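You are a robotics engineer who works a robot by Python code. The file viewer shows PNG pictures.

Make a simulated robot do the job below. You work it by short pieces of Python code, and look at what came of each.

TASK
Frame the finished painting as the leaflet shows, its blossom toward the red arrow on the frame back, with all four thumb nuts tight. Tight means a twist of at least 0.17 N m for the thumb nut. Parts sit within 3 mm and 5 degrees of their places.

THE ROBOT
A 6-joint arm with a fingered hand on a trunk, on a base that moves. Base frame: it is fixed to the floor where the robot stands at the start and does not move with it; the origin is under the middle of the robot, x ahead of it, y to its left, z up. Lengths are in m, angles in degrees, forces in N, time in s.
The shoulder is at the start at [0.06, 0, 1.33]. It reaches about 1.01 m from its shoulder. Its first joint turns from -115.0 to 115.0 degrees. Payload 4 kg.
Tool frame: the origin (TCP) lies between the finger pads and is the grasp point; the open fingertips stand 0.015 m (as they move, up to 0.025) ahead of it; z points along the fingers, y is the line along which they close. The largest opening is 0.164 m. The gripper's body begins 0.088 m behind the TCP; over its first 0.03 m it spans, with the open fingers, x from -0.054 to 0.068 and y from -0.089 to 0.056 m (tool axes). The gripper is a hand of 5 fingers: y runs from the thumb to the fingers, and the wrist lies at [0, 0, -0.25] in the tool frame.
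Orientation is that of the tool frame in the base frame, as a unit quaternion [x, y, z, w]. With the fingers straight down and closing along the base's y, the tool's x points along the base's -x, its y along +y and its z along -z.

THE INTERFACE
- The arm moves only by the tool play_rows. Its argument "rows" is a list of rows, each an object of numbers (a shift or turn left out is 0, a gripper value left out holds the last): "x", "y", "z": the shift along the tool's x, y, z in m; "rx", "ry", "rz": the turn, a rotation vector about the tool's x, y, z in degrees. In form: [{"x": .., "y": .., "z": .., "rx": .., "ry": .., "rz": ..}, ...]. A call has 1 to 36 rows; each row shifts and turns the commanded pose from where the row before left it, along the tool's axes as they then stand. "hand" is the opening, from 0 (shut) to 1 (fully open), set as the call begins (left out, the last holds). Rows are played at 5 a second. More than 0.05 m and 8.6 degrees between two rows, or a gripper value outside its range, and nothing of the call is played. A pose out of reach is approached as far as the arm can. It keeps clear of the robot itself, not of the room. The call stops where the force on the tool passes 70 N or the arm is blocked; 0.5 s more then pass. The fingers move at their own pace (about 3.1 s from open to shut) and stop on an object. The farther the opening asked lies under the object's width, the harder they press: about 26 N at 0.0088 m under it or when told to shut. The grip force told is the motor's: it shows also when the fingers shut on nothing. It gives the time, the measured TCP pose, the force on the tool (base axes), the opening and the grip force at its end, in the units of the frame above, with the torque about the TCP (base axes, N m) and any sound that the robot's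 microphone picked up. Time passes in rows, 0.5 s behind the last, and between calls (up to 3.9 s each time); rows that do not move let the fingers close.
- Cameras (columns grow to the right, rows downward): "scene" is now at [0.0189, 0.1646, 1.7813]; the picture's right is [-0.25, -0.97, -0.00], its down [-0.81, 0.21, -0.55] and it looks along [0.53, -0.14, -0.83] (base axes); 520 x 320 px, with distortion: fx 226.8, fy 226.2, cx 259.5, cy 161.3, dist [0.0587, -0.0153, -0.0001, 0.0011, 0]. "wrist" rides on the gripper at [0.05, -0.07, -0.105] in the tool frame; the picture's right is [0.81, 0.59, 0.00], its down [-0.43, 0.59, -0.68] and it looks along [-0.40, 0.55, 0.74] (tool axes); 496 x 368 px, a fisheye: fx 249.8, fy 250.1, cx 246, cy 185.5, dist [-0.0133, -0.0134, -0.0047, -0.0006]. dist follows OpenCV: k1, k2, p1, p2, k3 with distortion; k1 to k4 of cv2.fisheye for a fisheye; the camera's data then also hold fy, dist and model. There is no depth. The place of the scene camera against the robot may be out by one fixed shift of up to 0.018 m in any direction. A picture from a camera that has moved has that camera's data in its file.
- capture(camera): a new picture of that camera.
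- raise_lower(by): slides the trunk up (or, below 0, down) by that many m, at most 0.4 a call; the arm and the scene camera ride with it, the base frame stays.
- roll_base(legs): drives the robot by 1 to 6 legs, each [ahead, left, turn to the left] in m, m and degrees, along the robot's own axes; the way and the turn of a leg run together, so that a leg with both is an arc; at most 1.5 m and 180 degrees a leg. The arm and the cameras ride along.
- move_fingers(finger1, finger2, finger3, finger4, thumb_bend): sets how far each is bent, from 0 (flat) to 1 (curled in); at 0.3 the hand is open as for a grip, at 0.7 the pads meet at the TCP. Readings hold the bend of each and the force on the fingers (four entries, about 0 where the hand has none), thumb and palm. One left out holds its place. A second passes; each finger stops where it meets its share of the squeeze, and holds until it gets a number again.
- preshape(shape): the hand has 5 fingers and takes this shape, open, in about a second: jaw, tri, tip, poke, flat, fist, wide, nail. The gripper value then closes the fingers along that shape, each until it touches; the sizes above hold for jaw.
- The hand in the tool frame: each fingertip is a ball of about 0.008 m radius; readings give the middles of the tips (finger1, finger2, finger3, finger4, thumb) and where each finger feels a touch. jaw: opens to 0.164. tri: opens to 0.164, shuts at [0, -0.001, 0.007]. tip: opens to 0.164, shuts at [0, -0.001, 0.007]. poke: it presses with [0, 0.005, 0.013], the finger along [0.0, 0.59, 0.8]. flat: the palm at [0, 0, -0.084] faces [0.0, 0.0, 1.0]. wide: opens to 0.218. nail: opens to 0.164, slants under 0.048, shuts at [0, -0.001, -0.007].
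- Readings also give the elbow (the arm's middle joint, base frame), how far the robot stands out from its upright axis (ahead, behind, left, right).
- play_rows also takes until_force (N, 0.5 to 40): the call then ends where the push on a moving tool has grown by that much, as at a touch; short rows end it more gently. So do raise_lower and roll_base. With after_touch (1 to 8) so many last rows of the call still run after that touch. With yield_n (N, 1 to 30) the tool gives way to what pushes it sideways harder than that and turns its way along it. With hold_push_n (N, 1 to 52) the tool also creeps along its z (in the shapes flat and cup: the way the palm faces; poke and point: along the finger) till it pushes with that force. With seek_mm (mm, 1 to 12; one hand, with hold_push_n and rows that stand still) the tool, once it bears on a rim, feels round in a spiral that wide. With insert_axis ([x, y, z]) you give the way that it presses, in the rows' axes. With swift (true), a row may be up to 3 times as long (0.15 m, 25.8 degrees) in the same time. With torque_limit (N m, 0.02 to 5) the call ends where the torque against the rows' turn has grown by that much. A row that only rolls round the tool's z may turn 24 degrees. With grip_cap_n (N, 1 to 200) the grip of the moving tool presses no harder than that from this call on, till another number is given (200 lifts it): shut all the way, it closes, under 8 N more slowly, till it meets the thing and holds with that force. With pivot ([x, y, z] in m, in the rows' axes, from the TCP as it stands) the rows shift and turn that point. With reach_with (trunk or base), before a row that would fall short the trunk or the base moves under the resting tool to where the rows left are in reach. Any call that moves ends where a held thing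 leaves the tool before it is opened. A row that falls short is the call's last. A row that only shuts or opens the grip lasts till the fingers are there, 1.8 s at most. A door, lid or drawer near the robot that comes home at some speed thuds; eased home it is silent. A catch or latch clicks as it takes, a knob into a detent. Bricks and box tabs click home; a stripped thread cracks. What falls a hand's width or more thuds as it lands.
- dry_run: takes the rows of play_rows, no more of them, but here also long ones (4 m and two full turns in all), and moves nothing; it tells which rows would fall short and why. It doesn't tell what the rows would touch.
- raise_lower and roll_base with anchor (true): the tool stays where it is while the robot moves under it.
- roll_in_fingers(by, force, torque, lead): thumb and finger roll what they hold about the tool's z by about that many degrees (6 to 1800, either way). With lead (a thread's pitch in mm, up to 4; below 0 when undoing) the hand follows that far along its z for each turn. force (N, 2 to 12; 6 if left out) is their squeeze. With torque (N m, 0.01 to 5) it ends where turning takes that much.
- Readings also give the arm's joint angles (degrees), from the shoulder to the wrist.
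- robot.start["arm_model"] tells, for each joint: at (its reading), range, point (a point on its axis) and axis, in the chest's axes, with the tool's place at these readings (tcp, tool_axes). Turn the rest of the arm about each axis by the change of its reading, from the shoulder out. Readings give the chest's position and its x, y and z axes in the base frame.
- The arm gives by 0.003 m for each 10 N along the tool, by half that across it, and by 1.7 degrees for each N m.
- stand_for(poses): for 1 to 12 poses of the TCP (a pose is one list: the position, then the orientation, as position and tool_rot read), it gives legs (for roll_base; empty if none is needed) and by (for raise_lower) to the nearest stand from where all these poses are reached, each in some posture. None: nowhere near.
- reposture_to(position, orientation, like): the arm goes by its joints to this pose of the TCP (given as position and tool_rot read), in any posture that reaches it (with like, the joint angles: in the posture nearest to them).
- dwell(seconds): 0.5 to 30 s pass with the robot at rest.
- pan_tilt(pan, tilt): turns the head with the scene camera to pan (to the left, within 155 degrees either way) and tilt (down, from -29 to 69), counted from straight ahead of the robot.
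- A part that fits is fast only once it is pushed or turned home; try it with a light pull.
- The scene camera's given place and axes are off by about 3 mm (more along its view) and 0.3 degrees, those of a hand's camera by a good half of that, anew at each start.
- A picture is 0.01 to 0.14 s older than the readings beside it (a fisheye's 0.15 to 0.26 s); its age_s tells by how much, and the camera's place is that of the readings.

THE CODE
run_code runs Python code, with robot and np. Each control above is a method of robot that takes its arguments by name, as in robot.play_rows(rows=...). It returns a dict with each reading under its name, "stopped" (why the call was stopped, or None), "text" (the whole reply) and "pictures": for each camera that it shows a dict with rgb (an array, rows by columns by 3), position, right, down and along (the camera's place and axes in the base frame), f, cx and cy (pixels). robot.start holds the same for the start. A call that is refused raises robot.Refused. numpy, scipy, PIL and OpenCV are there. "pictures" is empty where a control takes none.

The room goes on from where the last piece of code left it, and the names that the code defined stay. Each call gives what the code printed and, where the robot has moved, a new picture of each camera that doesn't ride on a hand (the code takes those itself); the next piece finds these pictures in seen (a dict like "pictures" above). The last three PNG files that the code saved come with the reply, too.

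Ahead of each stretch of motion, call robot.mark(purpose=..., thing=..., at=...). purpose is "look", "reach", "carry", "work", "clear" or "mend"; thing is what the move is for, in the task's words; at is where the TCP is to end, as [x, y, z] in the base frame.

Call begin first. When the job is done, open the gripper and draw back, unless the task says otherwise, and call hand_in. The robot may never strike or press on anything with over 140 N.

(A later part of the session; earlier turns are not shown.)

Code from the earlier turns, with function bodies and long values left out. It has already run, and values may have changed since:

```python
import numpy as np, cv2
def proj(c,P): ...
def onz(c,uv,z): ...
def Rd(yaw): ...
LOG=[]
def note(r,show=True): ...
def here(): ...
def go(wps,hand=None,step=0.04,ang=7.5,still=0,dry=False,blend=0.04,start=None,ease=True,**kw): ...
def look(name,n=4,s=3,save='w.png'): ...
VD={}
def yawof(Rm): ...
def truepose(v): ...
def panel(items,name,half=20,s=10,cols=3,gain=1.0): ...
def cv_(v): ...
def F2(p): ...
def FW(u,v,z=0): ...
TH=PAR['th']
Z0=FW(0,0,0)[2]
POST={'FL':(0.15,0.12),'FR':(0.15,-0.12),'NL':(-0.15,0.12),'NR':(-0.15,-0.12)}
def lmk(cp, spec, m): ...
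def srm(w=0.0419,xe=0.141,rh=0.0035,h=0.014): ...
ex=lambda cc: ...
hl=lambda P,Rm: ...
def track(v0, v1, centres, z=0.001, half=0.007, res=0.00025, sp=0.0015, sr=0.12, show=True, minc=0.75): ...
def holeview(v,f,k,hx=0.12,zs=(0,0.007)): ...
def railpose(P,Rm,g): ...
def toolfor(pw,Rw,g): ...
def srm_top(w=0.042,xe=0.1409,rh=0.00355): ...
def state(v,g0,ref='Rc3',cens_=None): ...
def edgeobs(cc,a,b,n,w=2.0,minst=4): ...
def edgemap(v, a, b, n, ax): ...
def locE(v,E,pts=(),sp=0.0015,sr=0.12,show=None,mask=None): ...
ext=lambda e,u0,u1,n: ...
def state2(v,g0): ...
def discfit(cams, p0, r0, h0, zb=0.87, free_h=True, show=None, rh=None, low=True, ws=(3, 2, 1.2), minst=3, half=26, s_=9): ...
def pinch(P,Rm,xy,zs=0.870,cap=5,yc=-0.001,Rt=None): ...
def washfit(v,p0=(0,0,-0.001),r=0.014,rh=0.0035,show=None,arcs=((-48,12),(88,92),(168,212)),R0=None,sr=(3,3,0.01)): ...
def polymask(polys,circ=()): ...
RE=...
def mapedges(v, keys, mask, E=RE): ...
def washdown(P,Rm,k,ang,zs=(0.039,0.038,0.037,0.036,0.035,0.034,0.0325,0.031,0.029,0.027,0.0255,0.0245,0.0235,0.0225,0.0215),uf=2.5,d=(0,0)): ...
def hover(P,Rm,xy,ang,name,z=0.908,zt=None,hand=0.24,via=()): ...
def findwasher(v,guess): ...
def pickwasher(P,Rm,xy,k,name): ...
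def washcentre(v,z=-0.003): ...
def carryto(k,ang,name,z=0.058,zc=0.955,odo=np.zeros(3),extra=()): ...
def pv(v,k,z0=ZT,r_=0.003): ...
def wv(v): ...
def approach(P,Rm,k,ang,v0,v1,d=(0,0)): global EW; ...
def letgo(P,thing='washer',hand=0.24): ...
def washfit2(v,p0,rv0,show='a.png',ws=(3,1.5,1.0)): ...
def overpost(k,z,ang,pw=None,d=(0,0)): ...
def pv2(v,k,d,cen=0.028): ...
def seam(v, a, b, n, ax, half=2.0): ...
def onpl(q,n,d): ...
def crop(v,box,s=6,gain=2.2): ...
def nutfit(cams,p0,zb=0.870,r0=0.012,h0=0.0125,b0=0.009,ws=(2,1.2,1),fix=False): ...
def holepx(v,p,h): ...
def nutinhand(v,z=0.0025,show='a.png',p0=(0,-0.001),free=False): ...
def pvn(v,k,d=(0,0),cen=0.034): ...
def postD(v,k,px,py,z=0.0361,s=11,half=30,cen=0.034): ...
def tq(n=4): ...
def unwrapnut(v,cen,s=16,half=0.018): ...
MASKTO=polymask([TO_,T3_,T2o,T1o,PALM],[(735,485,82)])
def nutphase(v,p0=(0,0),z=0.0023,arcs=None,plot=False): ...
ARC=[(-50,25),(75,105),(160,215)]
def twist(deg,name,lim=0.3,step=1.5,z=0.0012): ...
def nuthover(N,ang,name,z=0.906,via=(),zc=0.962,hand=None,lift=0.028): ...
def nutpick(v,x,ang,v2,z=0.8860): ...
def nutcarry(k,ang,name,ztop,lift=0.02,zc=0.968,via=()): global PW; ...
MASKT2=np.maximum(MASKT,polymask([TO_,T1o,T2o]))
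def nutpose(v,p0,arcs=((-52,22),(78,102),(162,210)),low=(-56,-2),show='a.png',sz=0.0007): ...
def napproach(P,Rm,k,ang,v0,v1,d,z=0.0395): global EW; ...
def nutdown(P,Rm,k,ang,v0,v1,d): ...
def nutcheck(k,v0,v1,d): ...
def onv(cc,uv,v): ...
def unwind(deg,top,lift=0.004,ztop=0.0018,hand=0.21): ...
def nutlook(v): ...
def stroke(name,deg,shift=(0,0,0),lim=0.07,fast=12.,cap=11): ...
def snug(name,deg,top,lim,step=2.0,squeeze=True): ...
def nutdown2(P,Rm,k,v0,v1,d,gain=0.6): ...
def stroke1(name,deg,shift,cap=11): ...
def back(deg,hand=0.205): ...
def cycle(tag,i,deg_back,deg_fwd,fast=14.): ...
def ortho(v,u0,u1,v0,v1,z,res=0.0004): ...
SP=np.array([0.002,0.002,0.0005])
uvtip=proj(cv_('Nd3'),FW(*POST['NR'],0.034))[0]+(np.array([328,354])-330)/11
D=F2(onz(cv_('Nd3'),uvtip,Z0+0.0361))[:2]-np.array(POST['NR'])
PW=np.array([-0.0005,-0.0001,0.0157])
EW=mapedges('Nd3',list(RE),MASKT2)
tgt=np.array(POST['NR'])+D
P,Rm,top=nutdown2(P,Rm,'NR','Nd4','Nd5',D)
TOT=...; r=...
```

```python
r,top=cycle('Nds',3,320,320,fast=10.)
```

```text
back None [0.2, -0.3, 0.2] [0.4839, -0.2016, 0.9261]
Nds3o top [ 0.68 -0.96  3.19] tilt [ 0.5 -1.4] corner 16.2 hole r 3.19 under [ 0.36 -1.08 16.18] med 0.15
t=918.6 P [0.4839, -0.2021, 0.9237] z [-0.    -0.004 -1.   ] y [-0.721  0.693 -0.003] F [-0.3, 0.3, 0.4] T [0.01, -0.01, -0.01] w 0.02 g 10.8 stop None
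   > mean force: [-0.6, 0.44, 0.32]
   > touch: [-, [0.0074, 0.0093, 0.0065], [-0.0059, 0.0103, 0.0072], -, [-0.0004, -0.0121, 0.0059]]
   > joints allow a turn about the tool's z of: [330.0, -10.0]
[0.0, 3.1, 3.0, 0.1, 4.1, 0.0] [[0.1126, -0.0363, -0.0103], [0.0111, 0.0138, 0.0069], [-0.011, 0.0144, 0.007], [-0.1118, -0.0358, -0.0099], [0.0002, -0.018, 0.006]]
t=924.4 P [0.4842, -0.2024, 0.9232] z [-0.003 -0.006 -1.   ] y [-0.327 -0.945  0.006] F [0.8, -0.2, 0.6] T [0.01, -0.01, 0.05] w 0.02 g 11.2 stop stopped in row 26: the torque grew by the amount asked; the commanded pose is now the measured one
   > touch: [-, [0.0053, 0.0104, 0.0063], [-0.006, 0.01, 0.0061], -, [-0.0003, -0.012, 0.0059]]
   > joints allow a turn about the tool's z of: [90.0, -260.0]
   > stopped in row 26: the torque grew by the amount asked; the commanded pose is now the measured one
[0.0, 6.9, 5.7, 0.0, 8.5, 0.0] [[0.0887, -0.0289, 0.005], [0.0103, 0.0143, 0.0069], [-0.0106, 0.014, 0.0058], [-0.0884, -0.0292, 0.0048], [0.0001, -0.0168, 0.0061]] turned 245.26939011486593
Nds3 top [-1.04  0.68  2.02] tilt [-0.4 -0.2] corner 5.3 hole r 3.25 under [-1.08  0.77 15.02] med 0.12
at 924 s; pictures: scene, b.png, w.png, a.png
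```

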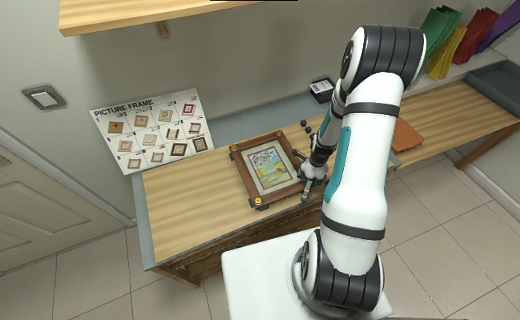

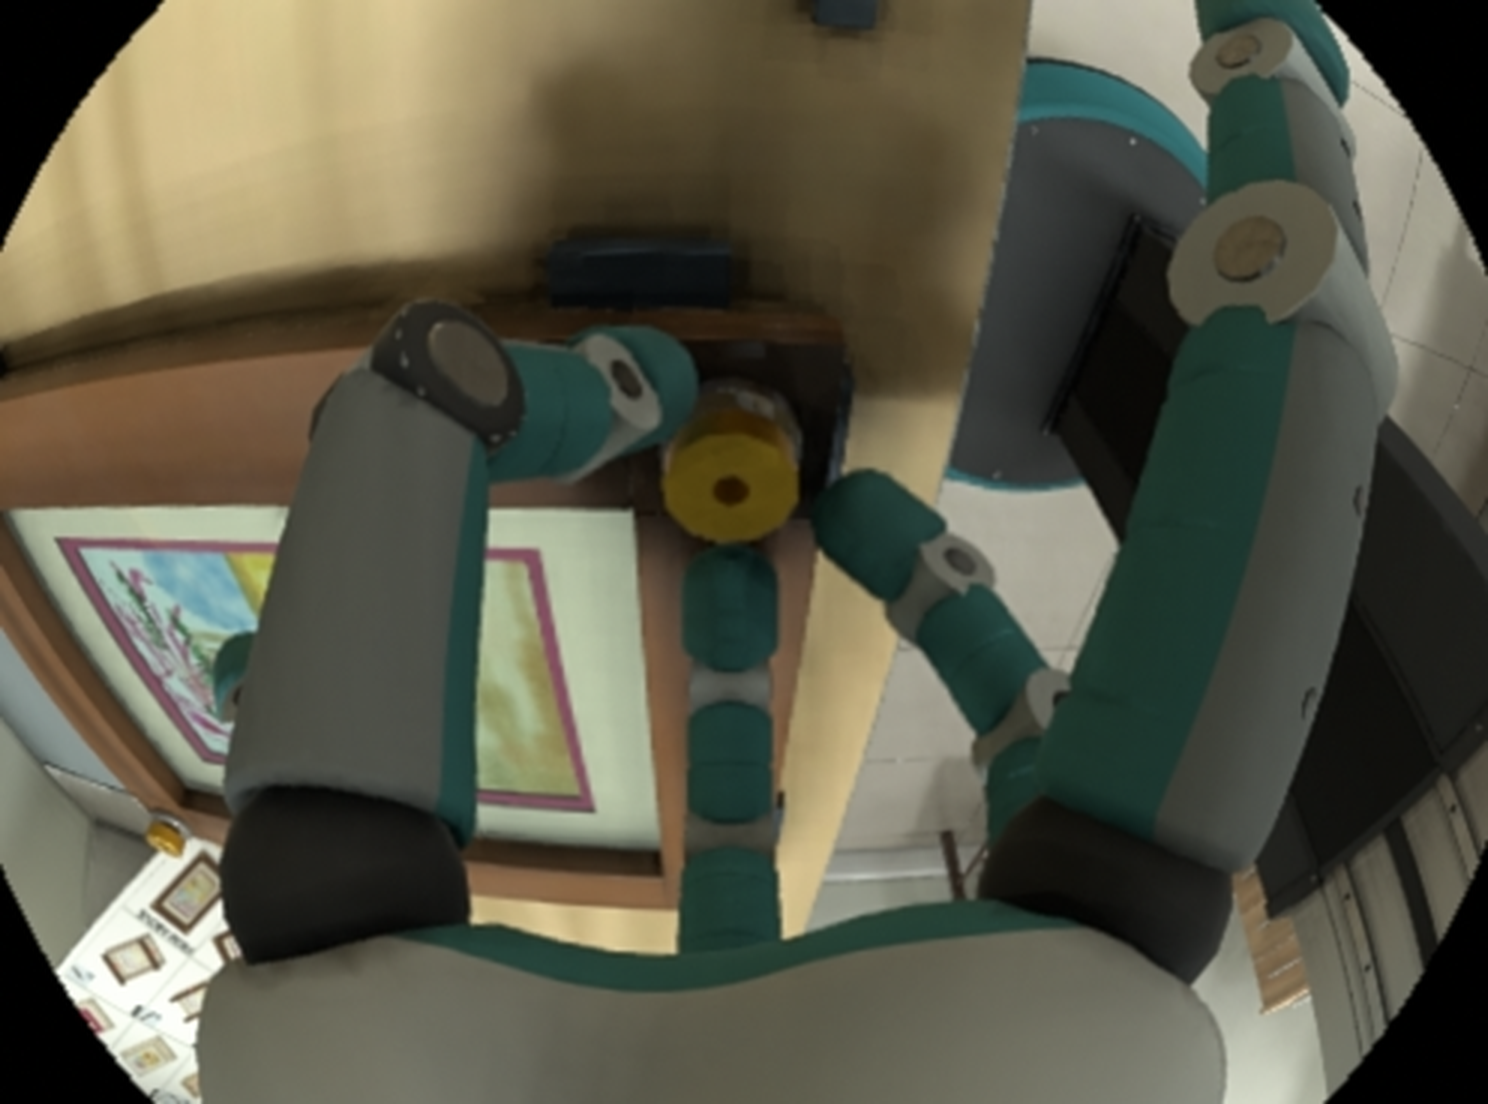

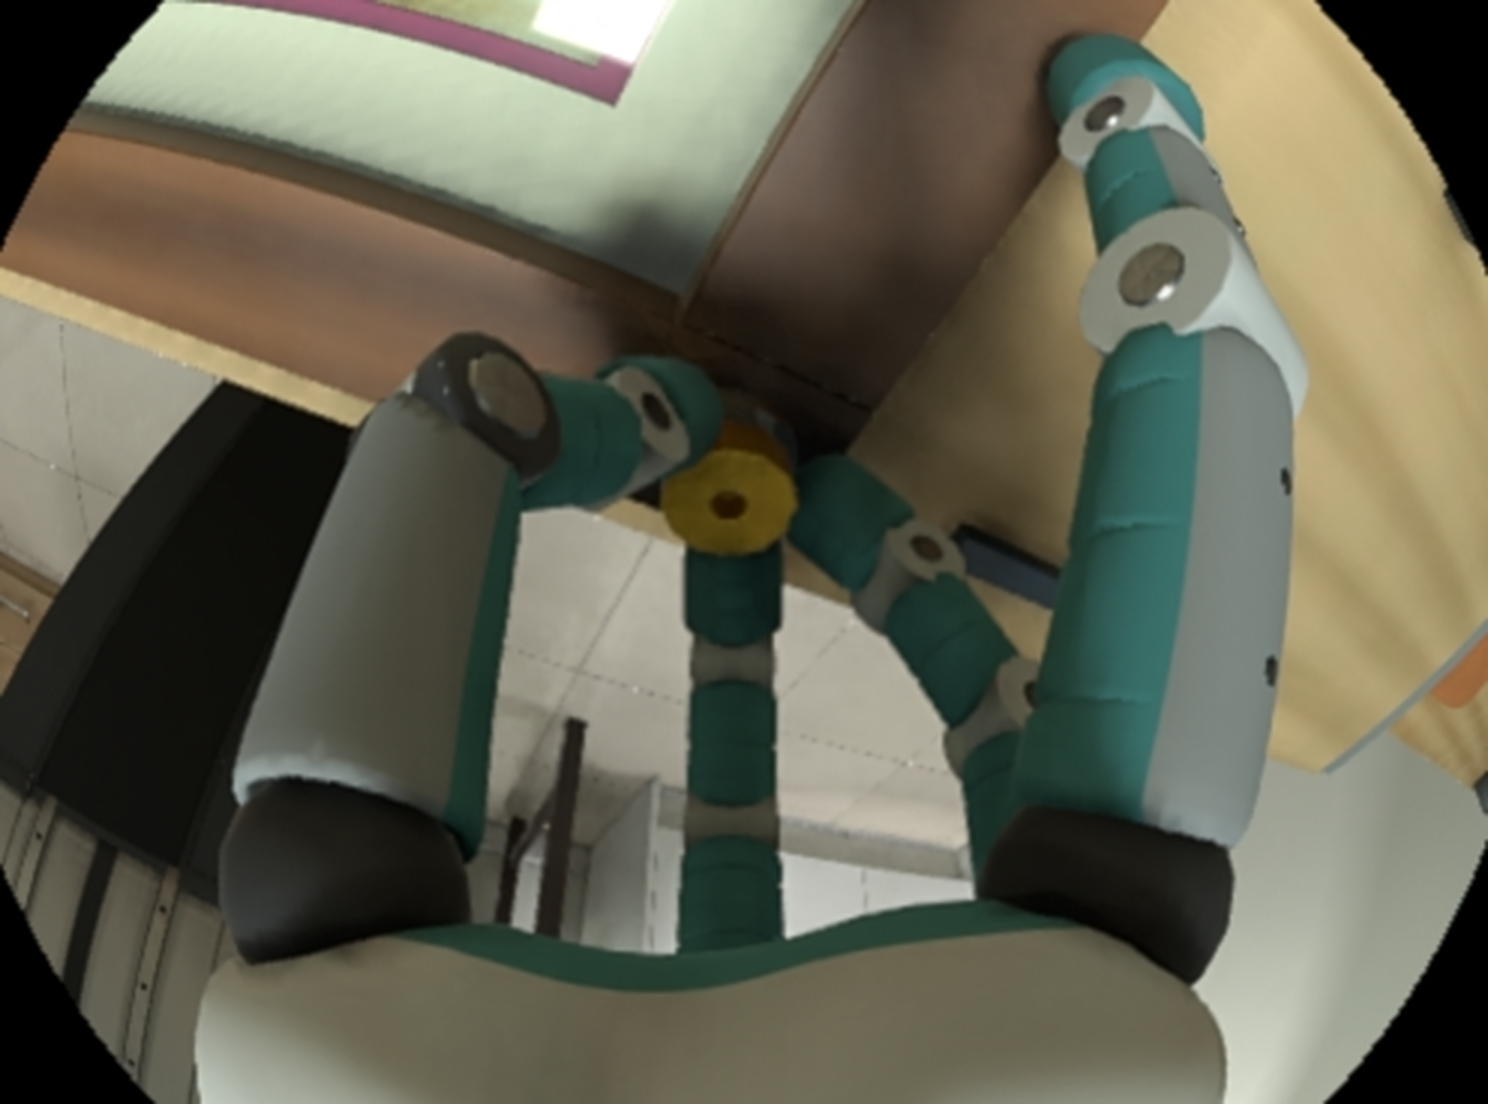

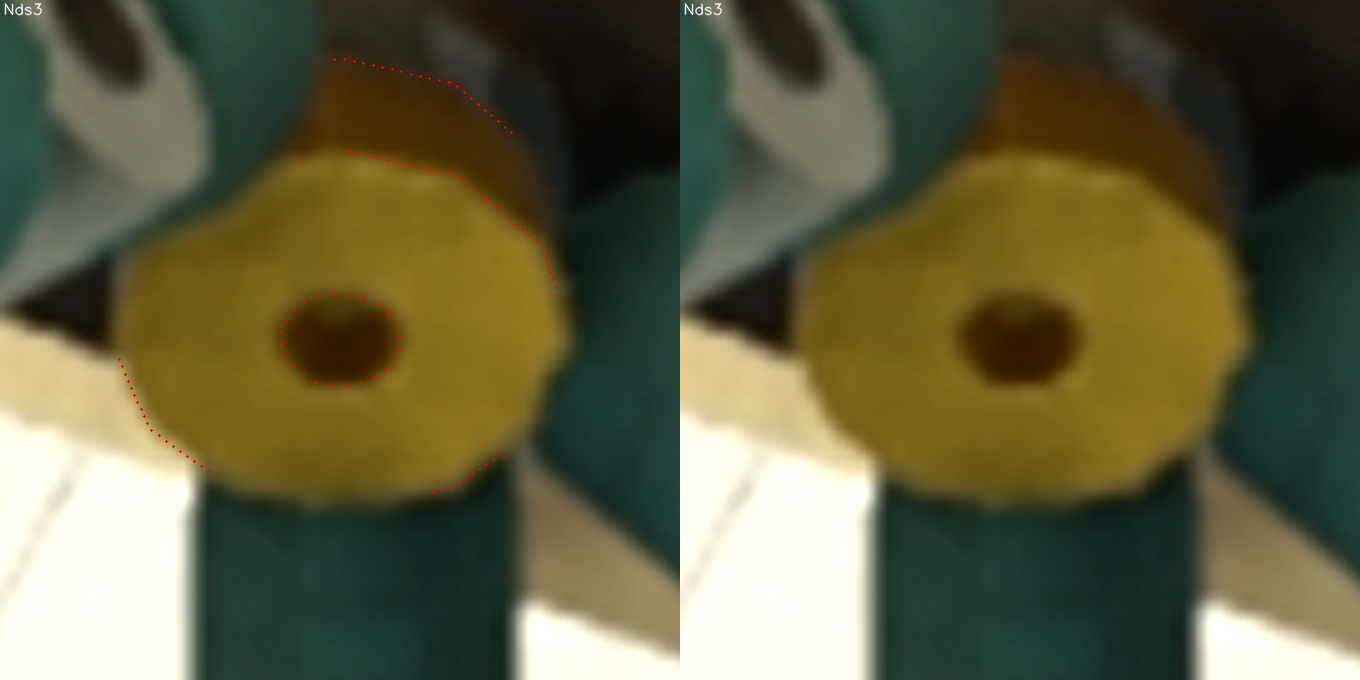

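```python
r,top=snug('Nd6',66,top,0.20)
```

```text
t=925.3 P [0.4839, -0.2012, 0.9224] z [-0.003 -0.006 -1.   ] y [-0.327 -0.945  0.006] F [1.5, 0.7, -0.2] T [-0.02, 0.0, 0.08] w 0.0211 g 26.0 stop None
   > mean force: [1.09, 0.26, -0.15]
   > touch: [-, [0.0059, 0.0096, 0.0062], [-0.006, 0.0099, 0.0061], -, [0.0003, -0.0115, 0.0056]]
   > joints allow a turn about the tool's z of: [90.0, -260.0]
[0.0, 15.0, 13.3, 0.0, 22.0, 0.1] [[0.0887, -0.0289, 0.005], [0.0104, 0.0132, 0.0062], [-0.0106, 0.014, 0.0058], [-0.0884, -0.0292, 0.0048], [0.0, -0.016, 0.0053]]
t=934.4 P [0.485, -0.2035, 0.9222] z [-0.002 -0.006 -1.   ] y [-0.956 -0.292  0.004] F [0.7, 0.6, 0.2] T [0.03, 0.02, 0.28] w 0.0213 g 25.7 stop stopped in row 29: the torque grew by the amount asked; the commanded pose is now the measured one
   > touch: [-, [0.0053, 0.0099, 0.0056], [-0.0069, 0.0096, 0.0062], -, [0.0003, -0.0114, 0.005]]
   > joints allow a turn about the tool's z of: [30.0, -310.0]
   > stopped in row 29: the torque grew by the amount asked; the commanded pose is now the measured one
[0.0, 15.7, 16.3, 0.1, 23.0, 0.0] [[0.0887, -0.0289, 0.005], [0.0087, 0.0129, 0.0062], [-0.0106, 0.014, 0.0058], [-0.0884, -0.0292, 0.0048], [0.0, -0.016, 0.0053]] turned 53.892797369785
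Nd6 top [-2.03  0.99  1.36] tilt [-1.2 -0.8] corner 1.2 hole r 3.11 under [-2.2   1.26 14.35] med 0.11
at 934 s; pictures: scene, w.png, a.png
```

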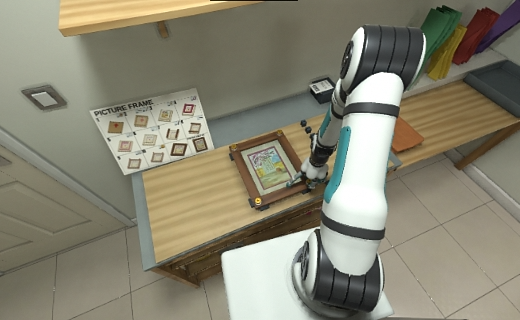

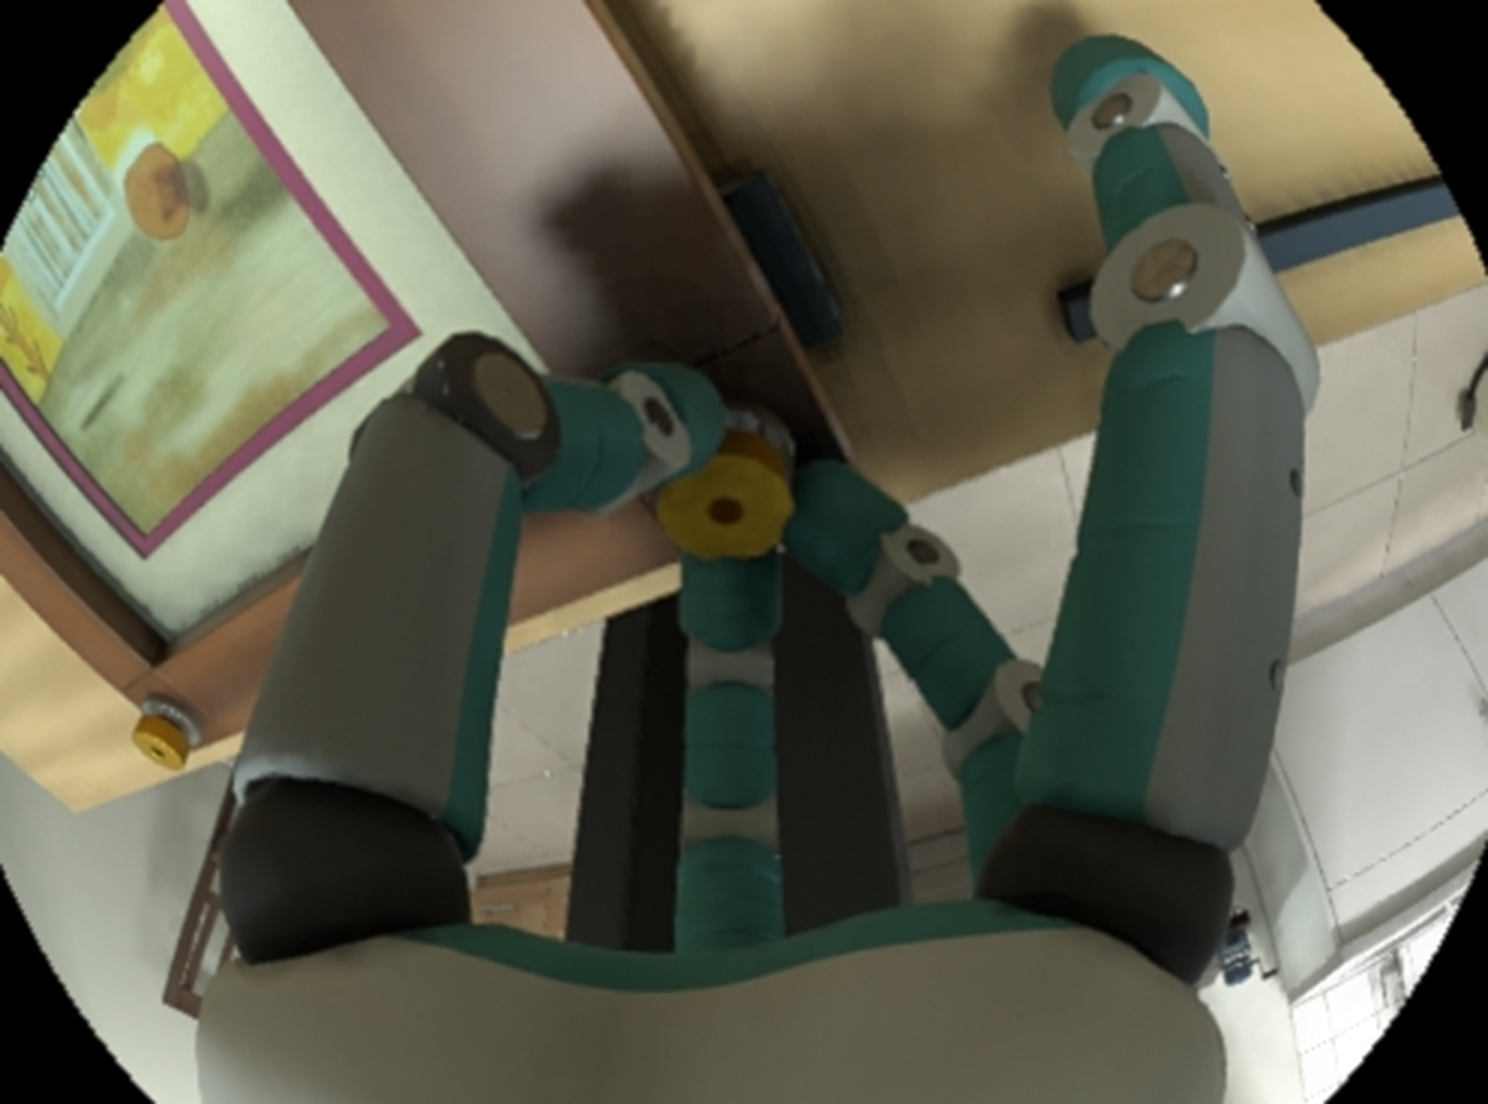

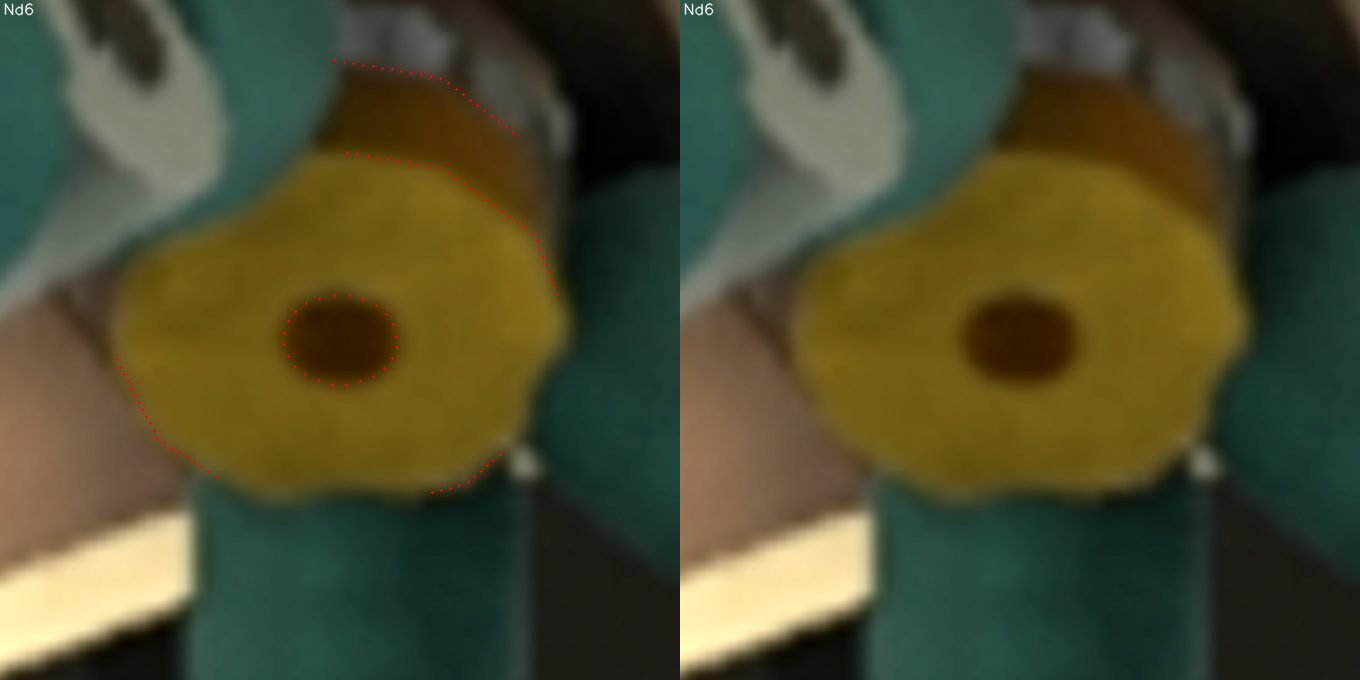

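```python
P,Rm=here()
robot.mark(purpose='clear',thing='thumb nut',at=[float(a) for a in P+[0,0,0.04]])
r=note(robot.play_rows(rows=[dict(x=0.0)]*2,hand=0.21)); print(r['finger forces'])
top=nutlook('Nd7')
nutphase('Na11',(0.0059,0.0007),z=0.0022,arcs=[(-72,28),(112,146)])
nutphase('Na10',(0.0004,0),arcs=ARC); nutphase('Na12',(0.005,0.0007),arcs=[(-72,28),(112,146)]); nutphase('Na14',(0.0006,0.0007),z=0.001,arcs=[(20,215)])
print(sorted({tuple(np.round(l['robot x, y, heading'],2)) for l in LOG if 'robot x, y, heading' in l}))
```

```text
t=936.1 P [0.485, -0.2032, 0.9224] z [-0.004 -0.005 -1.   ] y [-0.959 -0.284  0.005] F [0.1, 0.3, 0.2] T [-0.02, -0.03, -0.03] w 0.034 g 0.2 stop None
   > mean force: [-0.05, -0.26, -0.12]
   > joints allow a turn about the tool's z of: [30.0, -310.0]
[0.0, 0.0, 0.0, 0.0, 0.1, 0.0]
Nd7 top [-2.17  1.69  2.38] tilt [-1.3 -1.9] corner 1.3 hole r 3.17 under [-2.59  1.98 15.37] med 0.14
Nd7 n 98 centre [-2.4  2.1] flats 24.3 corner in tool 2.5 in frame 5.6 med 0.14 mm hand yaw 98.2
Na11 n 67 centre [6.4 1.2] flats 23.2 corner in tool 19.2 in frame 16.6 med 0.10 mm hand yaw -144.1
Na10 n 81 centre [0.3 0.5] flats 24.2 corner in tool 29.0 in frame 22.4 med 0.07 mm hand yaw -128.6
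Na12 n 67 centre [5.4 0.7] flats 23.8 corner in tool 14.6 in frame 21.4 med 0.08 mm hand yaw -144.0
Na14 n 98 centre [0.6 0.6] flats 24.3 corner in tool 5.6 in frame 19.6 med 0.06 mm hand yaw -94.8
[(np.float64(0.0), np.float64(0.0), np.float64(0.0)), (np.float64(0.05), np.float64(-0.03), np.float64(0.1)), (np.float64(0.06), np.float64(-0.03), np.float64(-0.4)), (np.float64(0.1), np.float64(-0.33), np.float64(0.2))]
at 936 s; pictures: scene, w.png, a.png
```

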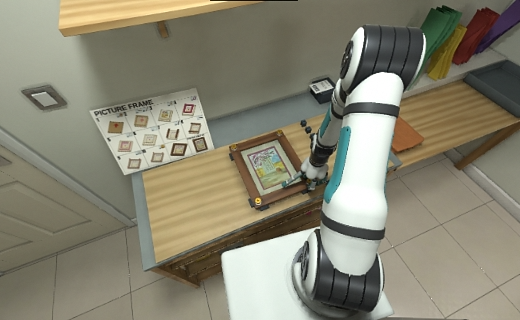

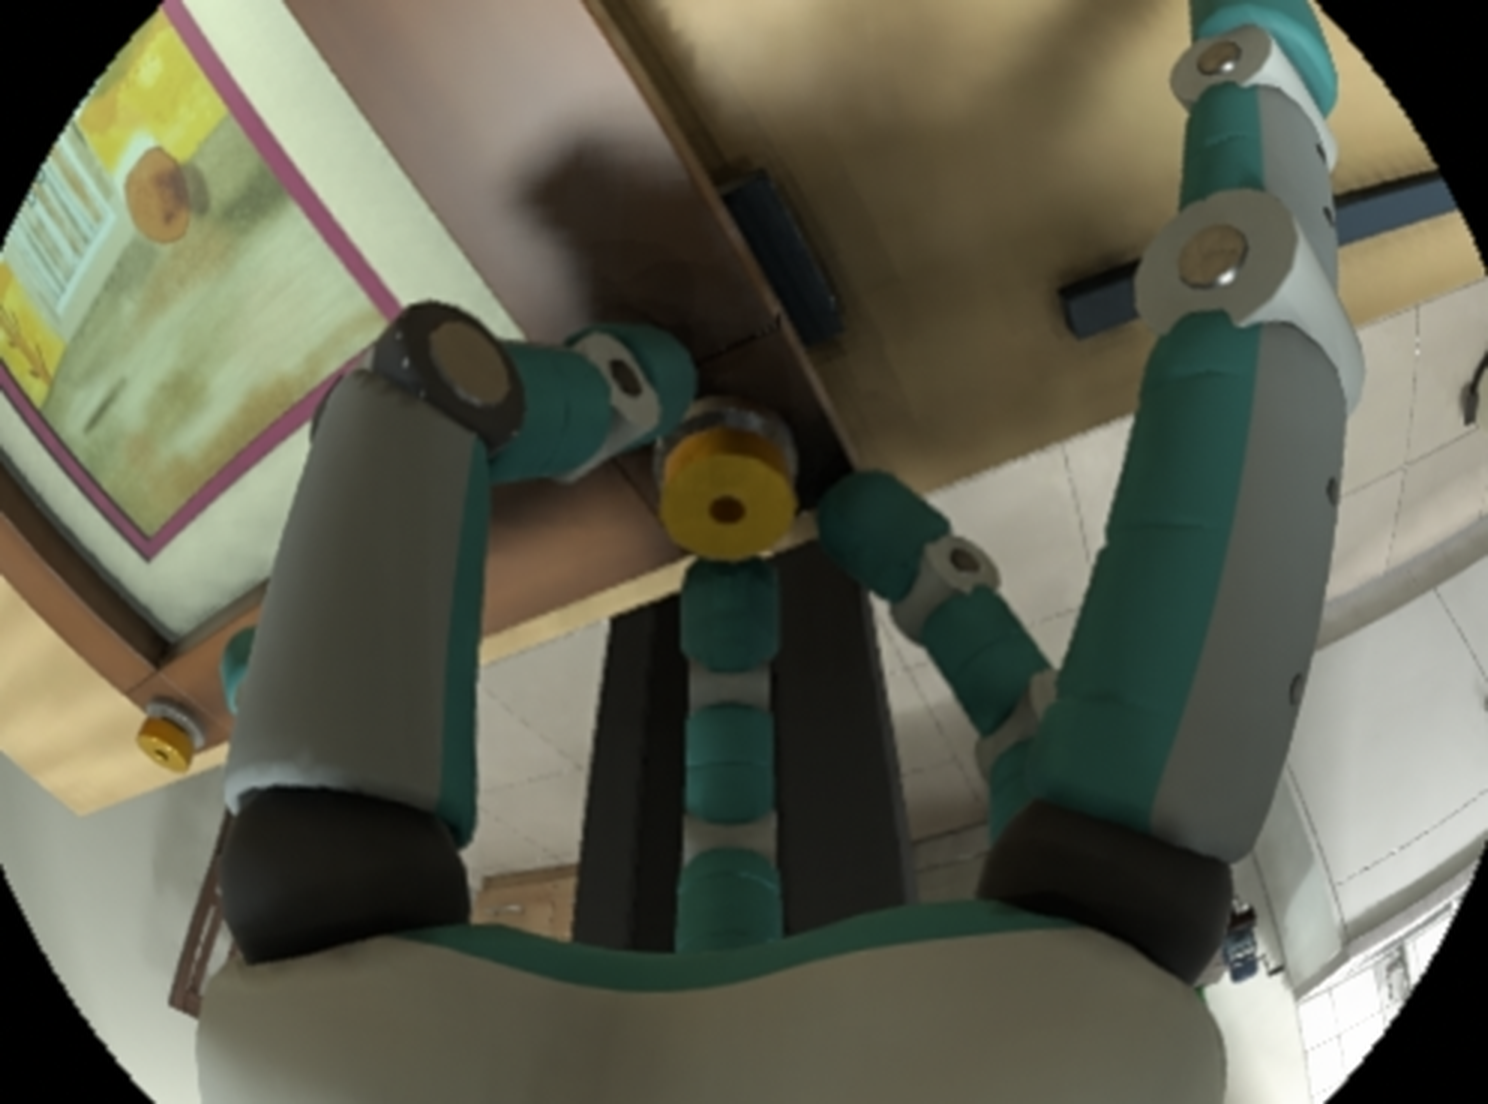

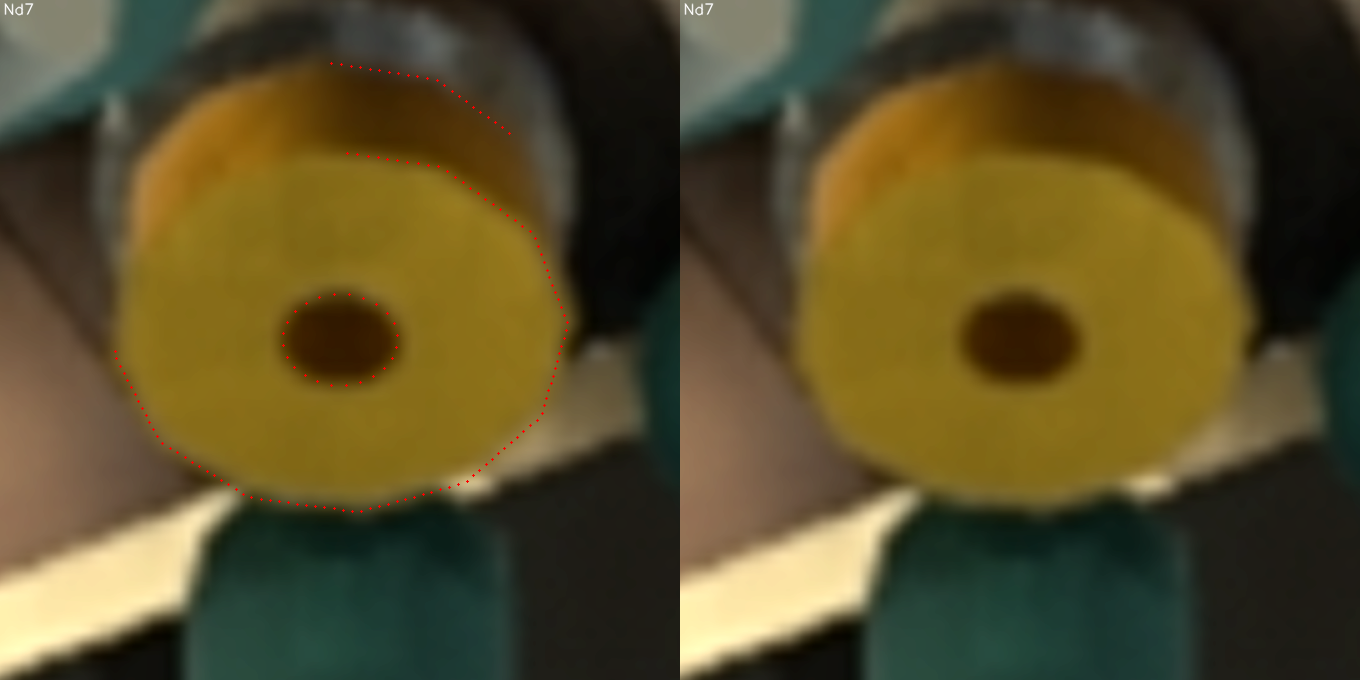

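```python
P,Rm=here(); a0=(yawof(Rm)-TH+180+120)%360-120; AG=58.5; Rt=Rd(TH+AG-180)
Pt=FW(*POST['NL'],0.0407+0.020)
robot.mark(purpose='mend',thing='thumb nut',at=[float(a) for a in FW(*POST['NL'],0.042)])
A=np.r_[P[:2],0.958]; B=np.r_[Pt[:2],0.960]
wps=[(P+[0,0,0.024],Rm)]+[(A+(B-A)*f,Rd(TH+a0+(AG-a0)*f-180)) for f in (0.25,0.5,0.75,1.0)]+[(Pt,Rt)]
r=go(wps,start=(P,Rm),step=0.02,ang=8.4,blend=0.012,still=3)
look('Ne1',n=6); VD['Ne1']=np.zeros(6); P,Rm=truepose('Ne1')
P,Rm=locE('Ne1',list(RE.values()),mask=MASKTO,sr=0.15,sp=0.002,show='b.png')
p0=Rm.T@(FW(*POST['NL'],0.0405)-P); print(p0*1e3)
top,Rn=nutpose('Ne1',p0,arcs=((-52,180),),sz=0.0012)
```

```text
t=941.1 P [0.4499, 0.0371, 0.9431] z [ 0.002 -0.006 -1.   ] y [ 0.919 -0.395  0.004] F [-0.3, 0.2, -0.6] T [0.0, -0.01, 0.02] w 0.0338 g 0.0 stop None
   > mean force: [0.25, -0.27, 0.22]
   > joints allow a turn about the tool's z of: [140.0, -210.0]
   cam-TCP [0.4489 0.038  0.9438] err mm [-1.3  2.4  0.5] deg [-0.25 -0.19 -0.06]
[(33, 0.27), (20, -0.03), (8, 0.57), (22, 0.02), (23, -0.01), (29, -0.01), (2, 0.85)] vd [ 0.6  0.2 -0.8] [-0.03 -0.07  0.19] sd [0.36 0.21 0.65] pose [-0.1499  0.1227  0.0605] yaw-TH -121.36 [-0.27 -0.26]
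[-2.2467  1.2113 19.9848]
Ne1 top [-2.21  2.45 21.  ] tilt [-0.  -0.1] corner 9.4 hole r 3.15 under [-2.22  2.46 34.  ] med 0.15
at 941 s; pictures: scene, w.png, b.png, a.png
```

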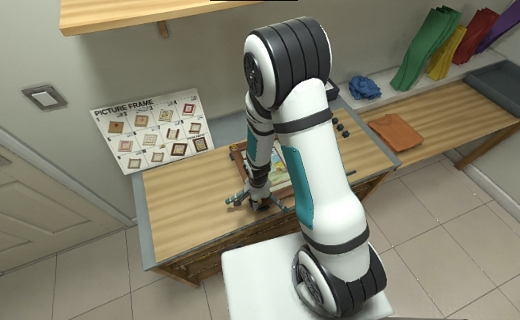

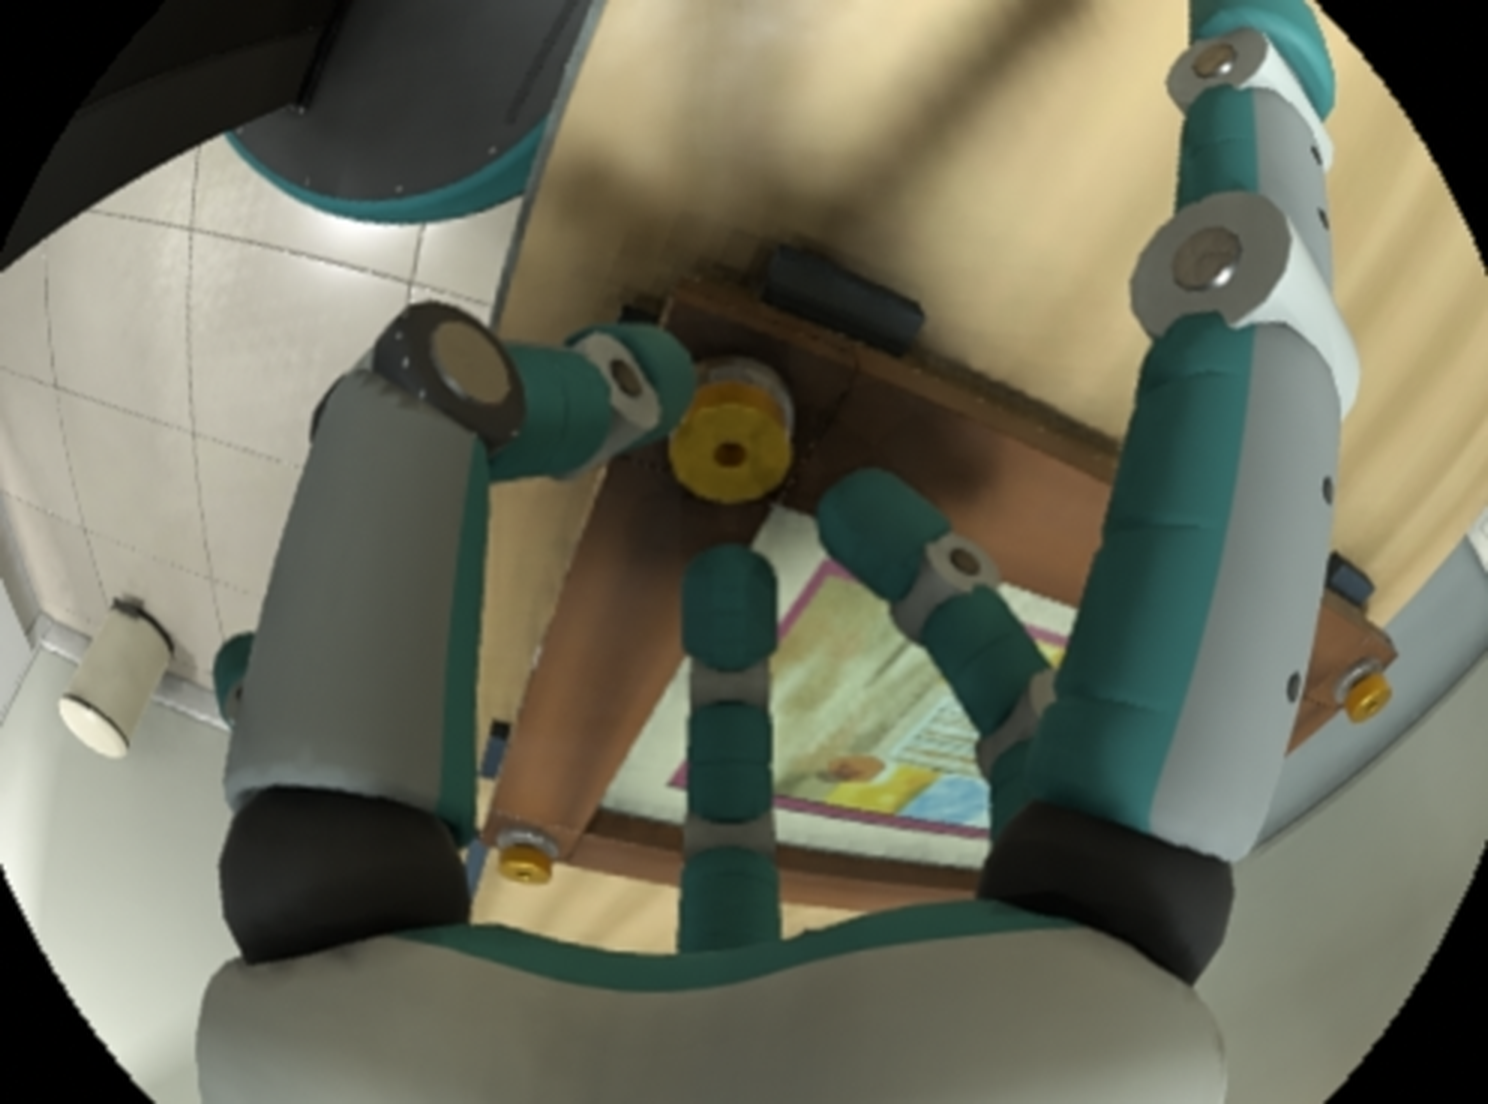

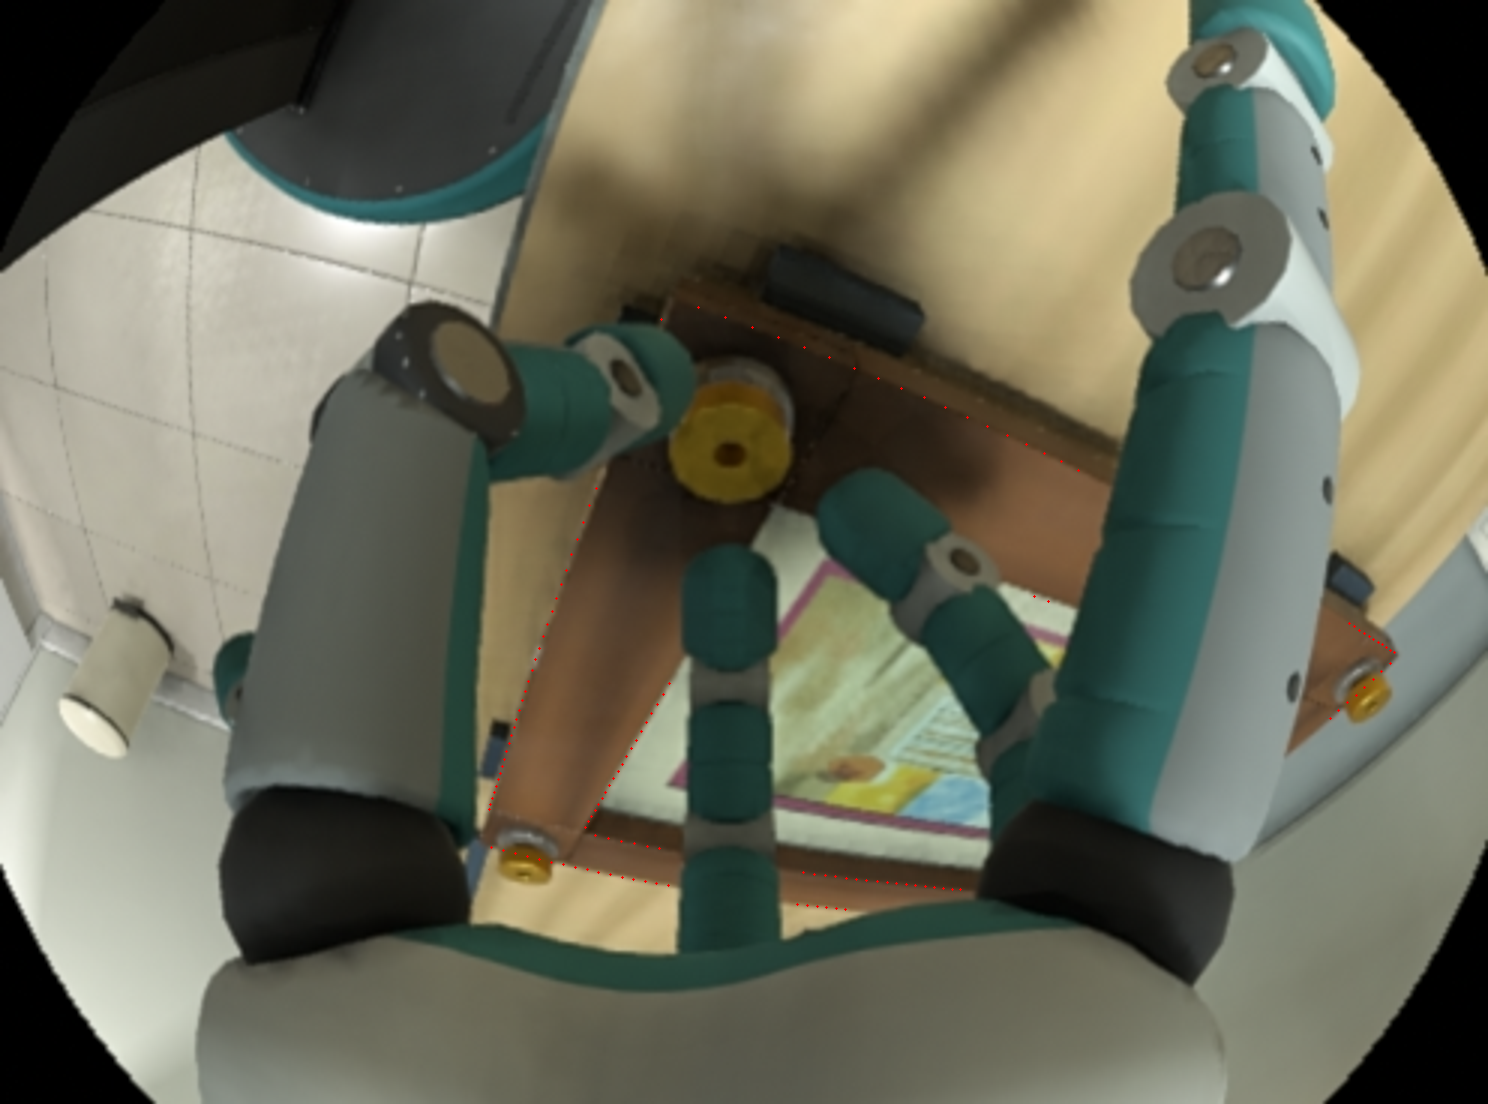

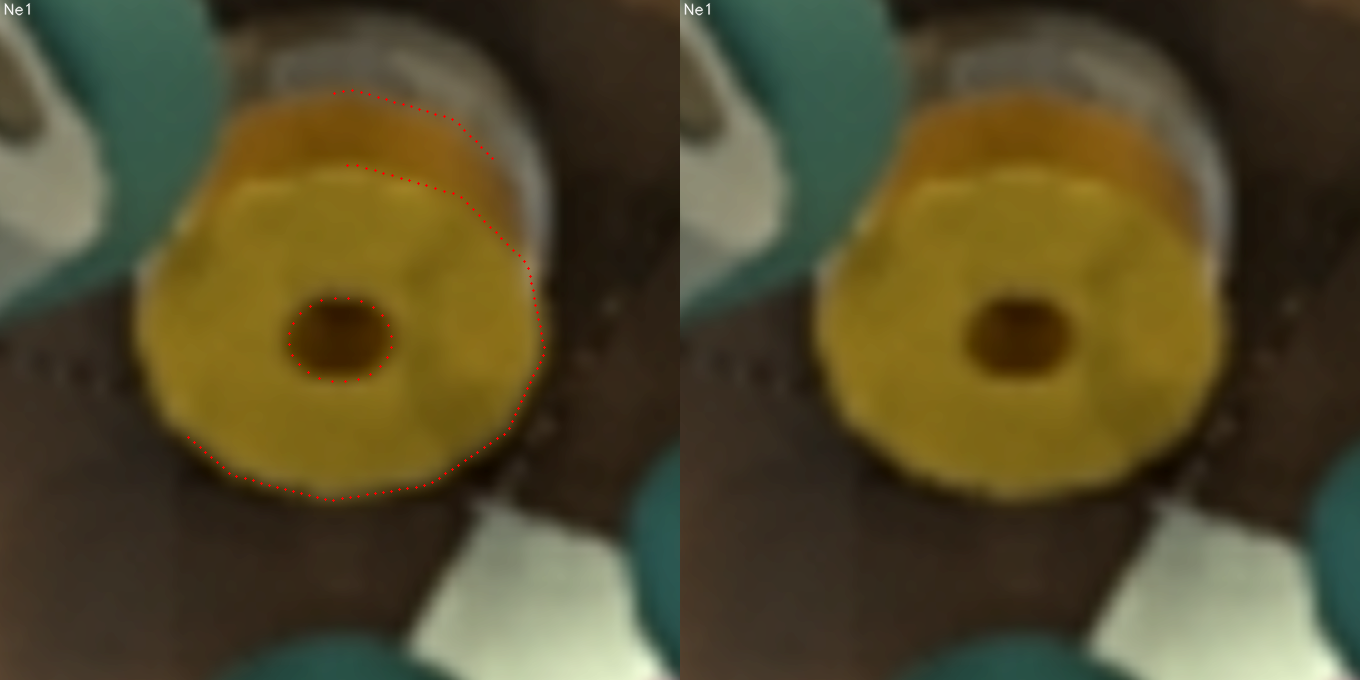

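```python
rows=[dict(x=-0.001,y=0.0007,z=0.002),dict(x=-0.001,y=0.0007,z=0.004),dict(z=0.005),dict(z=0.004),dict(z=0.0025),dict(z=0.0015),dict(x=0.0)]
r=note(robot.play_rows(rows=rows,until_force=3)); print(r['finger forces'])
top=nutlook('Ne2')
```

```text
t=943.3 P [0.4504, 0.0349, 0.9237] z [ 0.002 -0.006 -1.   ] y [ 0.919 -0.395  0.004] F [-0.3, 0.2, 0.2] T [0.0, 0.01, -0.02] w 0.0338 g 0.0 stop None
   > joints allow a turn about the tool's z of: [140.0, -210.0]
[0.1, 0.0, 0.0, 0.0, 0.0, 0.1]
Ne2 top [-0.87  1.4   1.39] tilt [ 0.1 -0.4] corner 8.8 hole r 3.20 under [-0.97  1.37 14.39] med 0.11
Ne2 n 98 centre [-0.9  1.4] flats 24.4 corner in tool 8.5 in frame 19.9 med 0.07 mm hand yaw -121.6
at 943 s; pictures: scene, w.png, a.png
```

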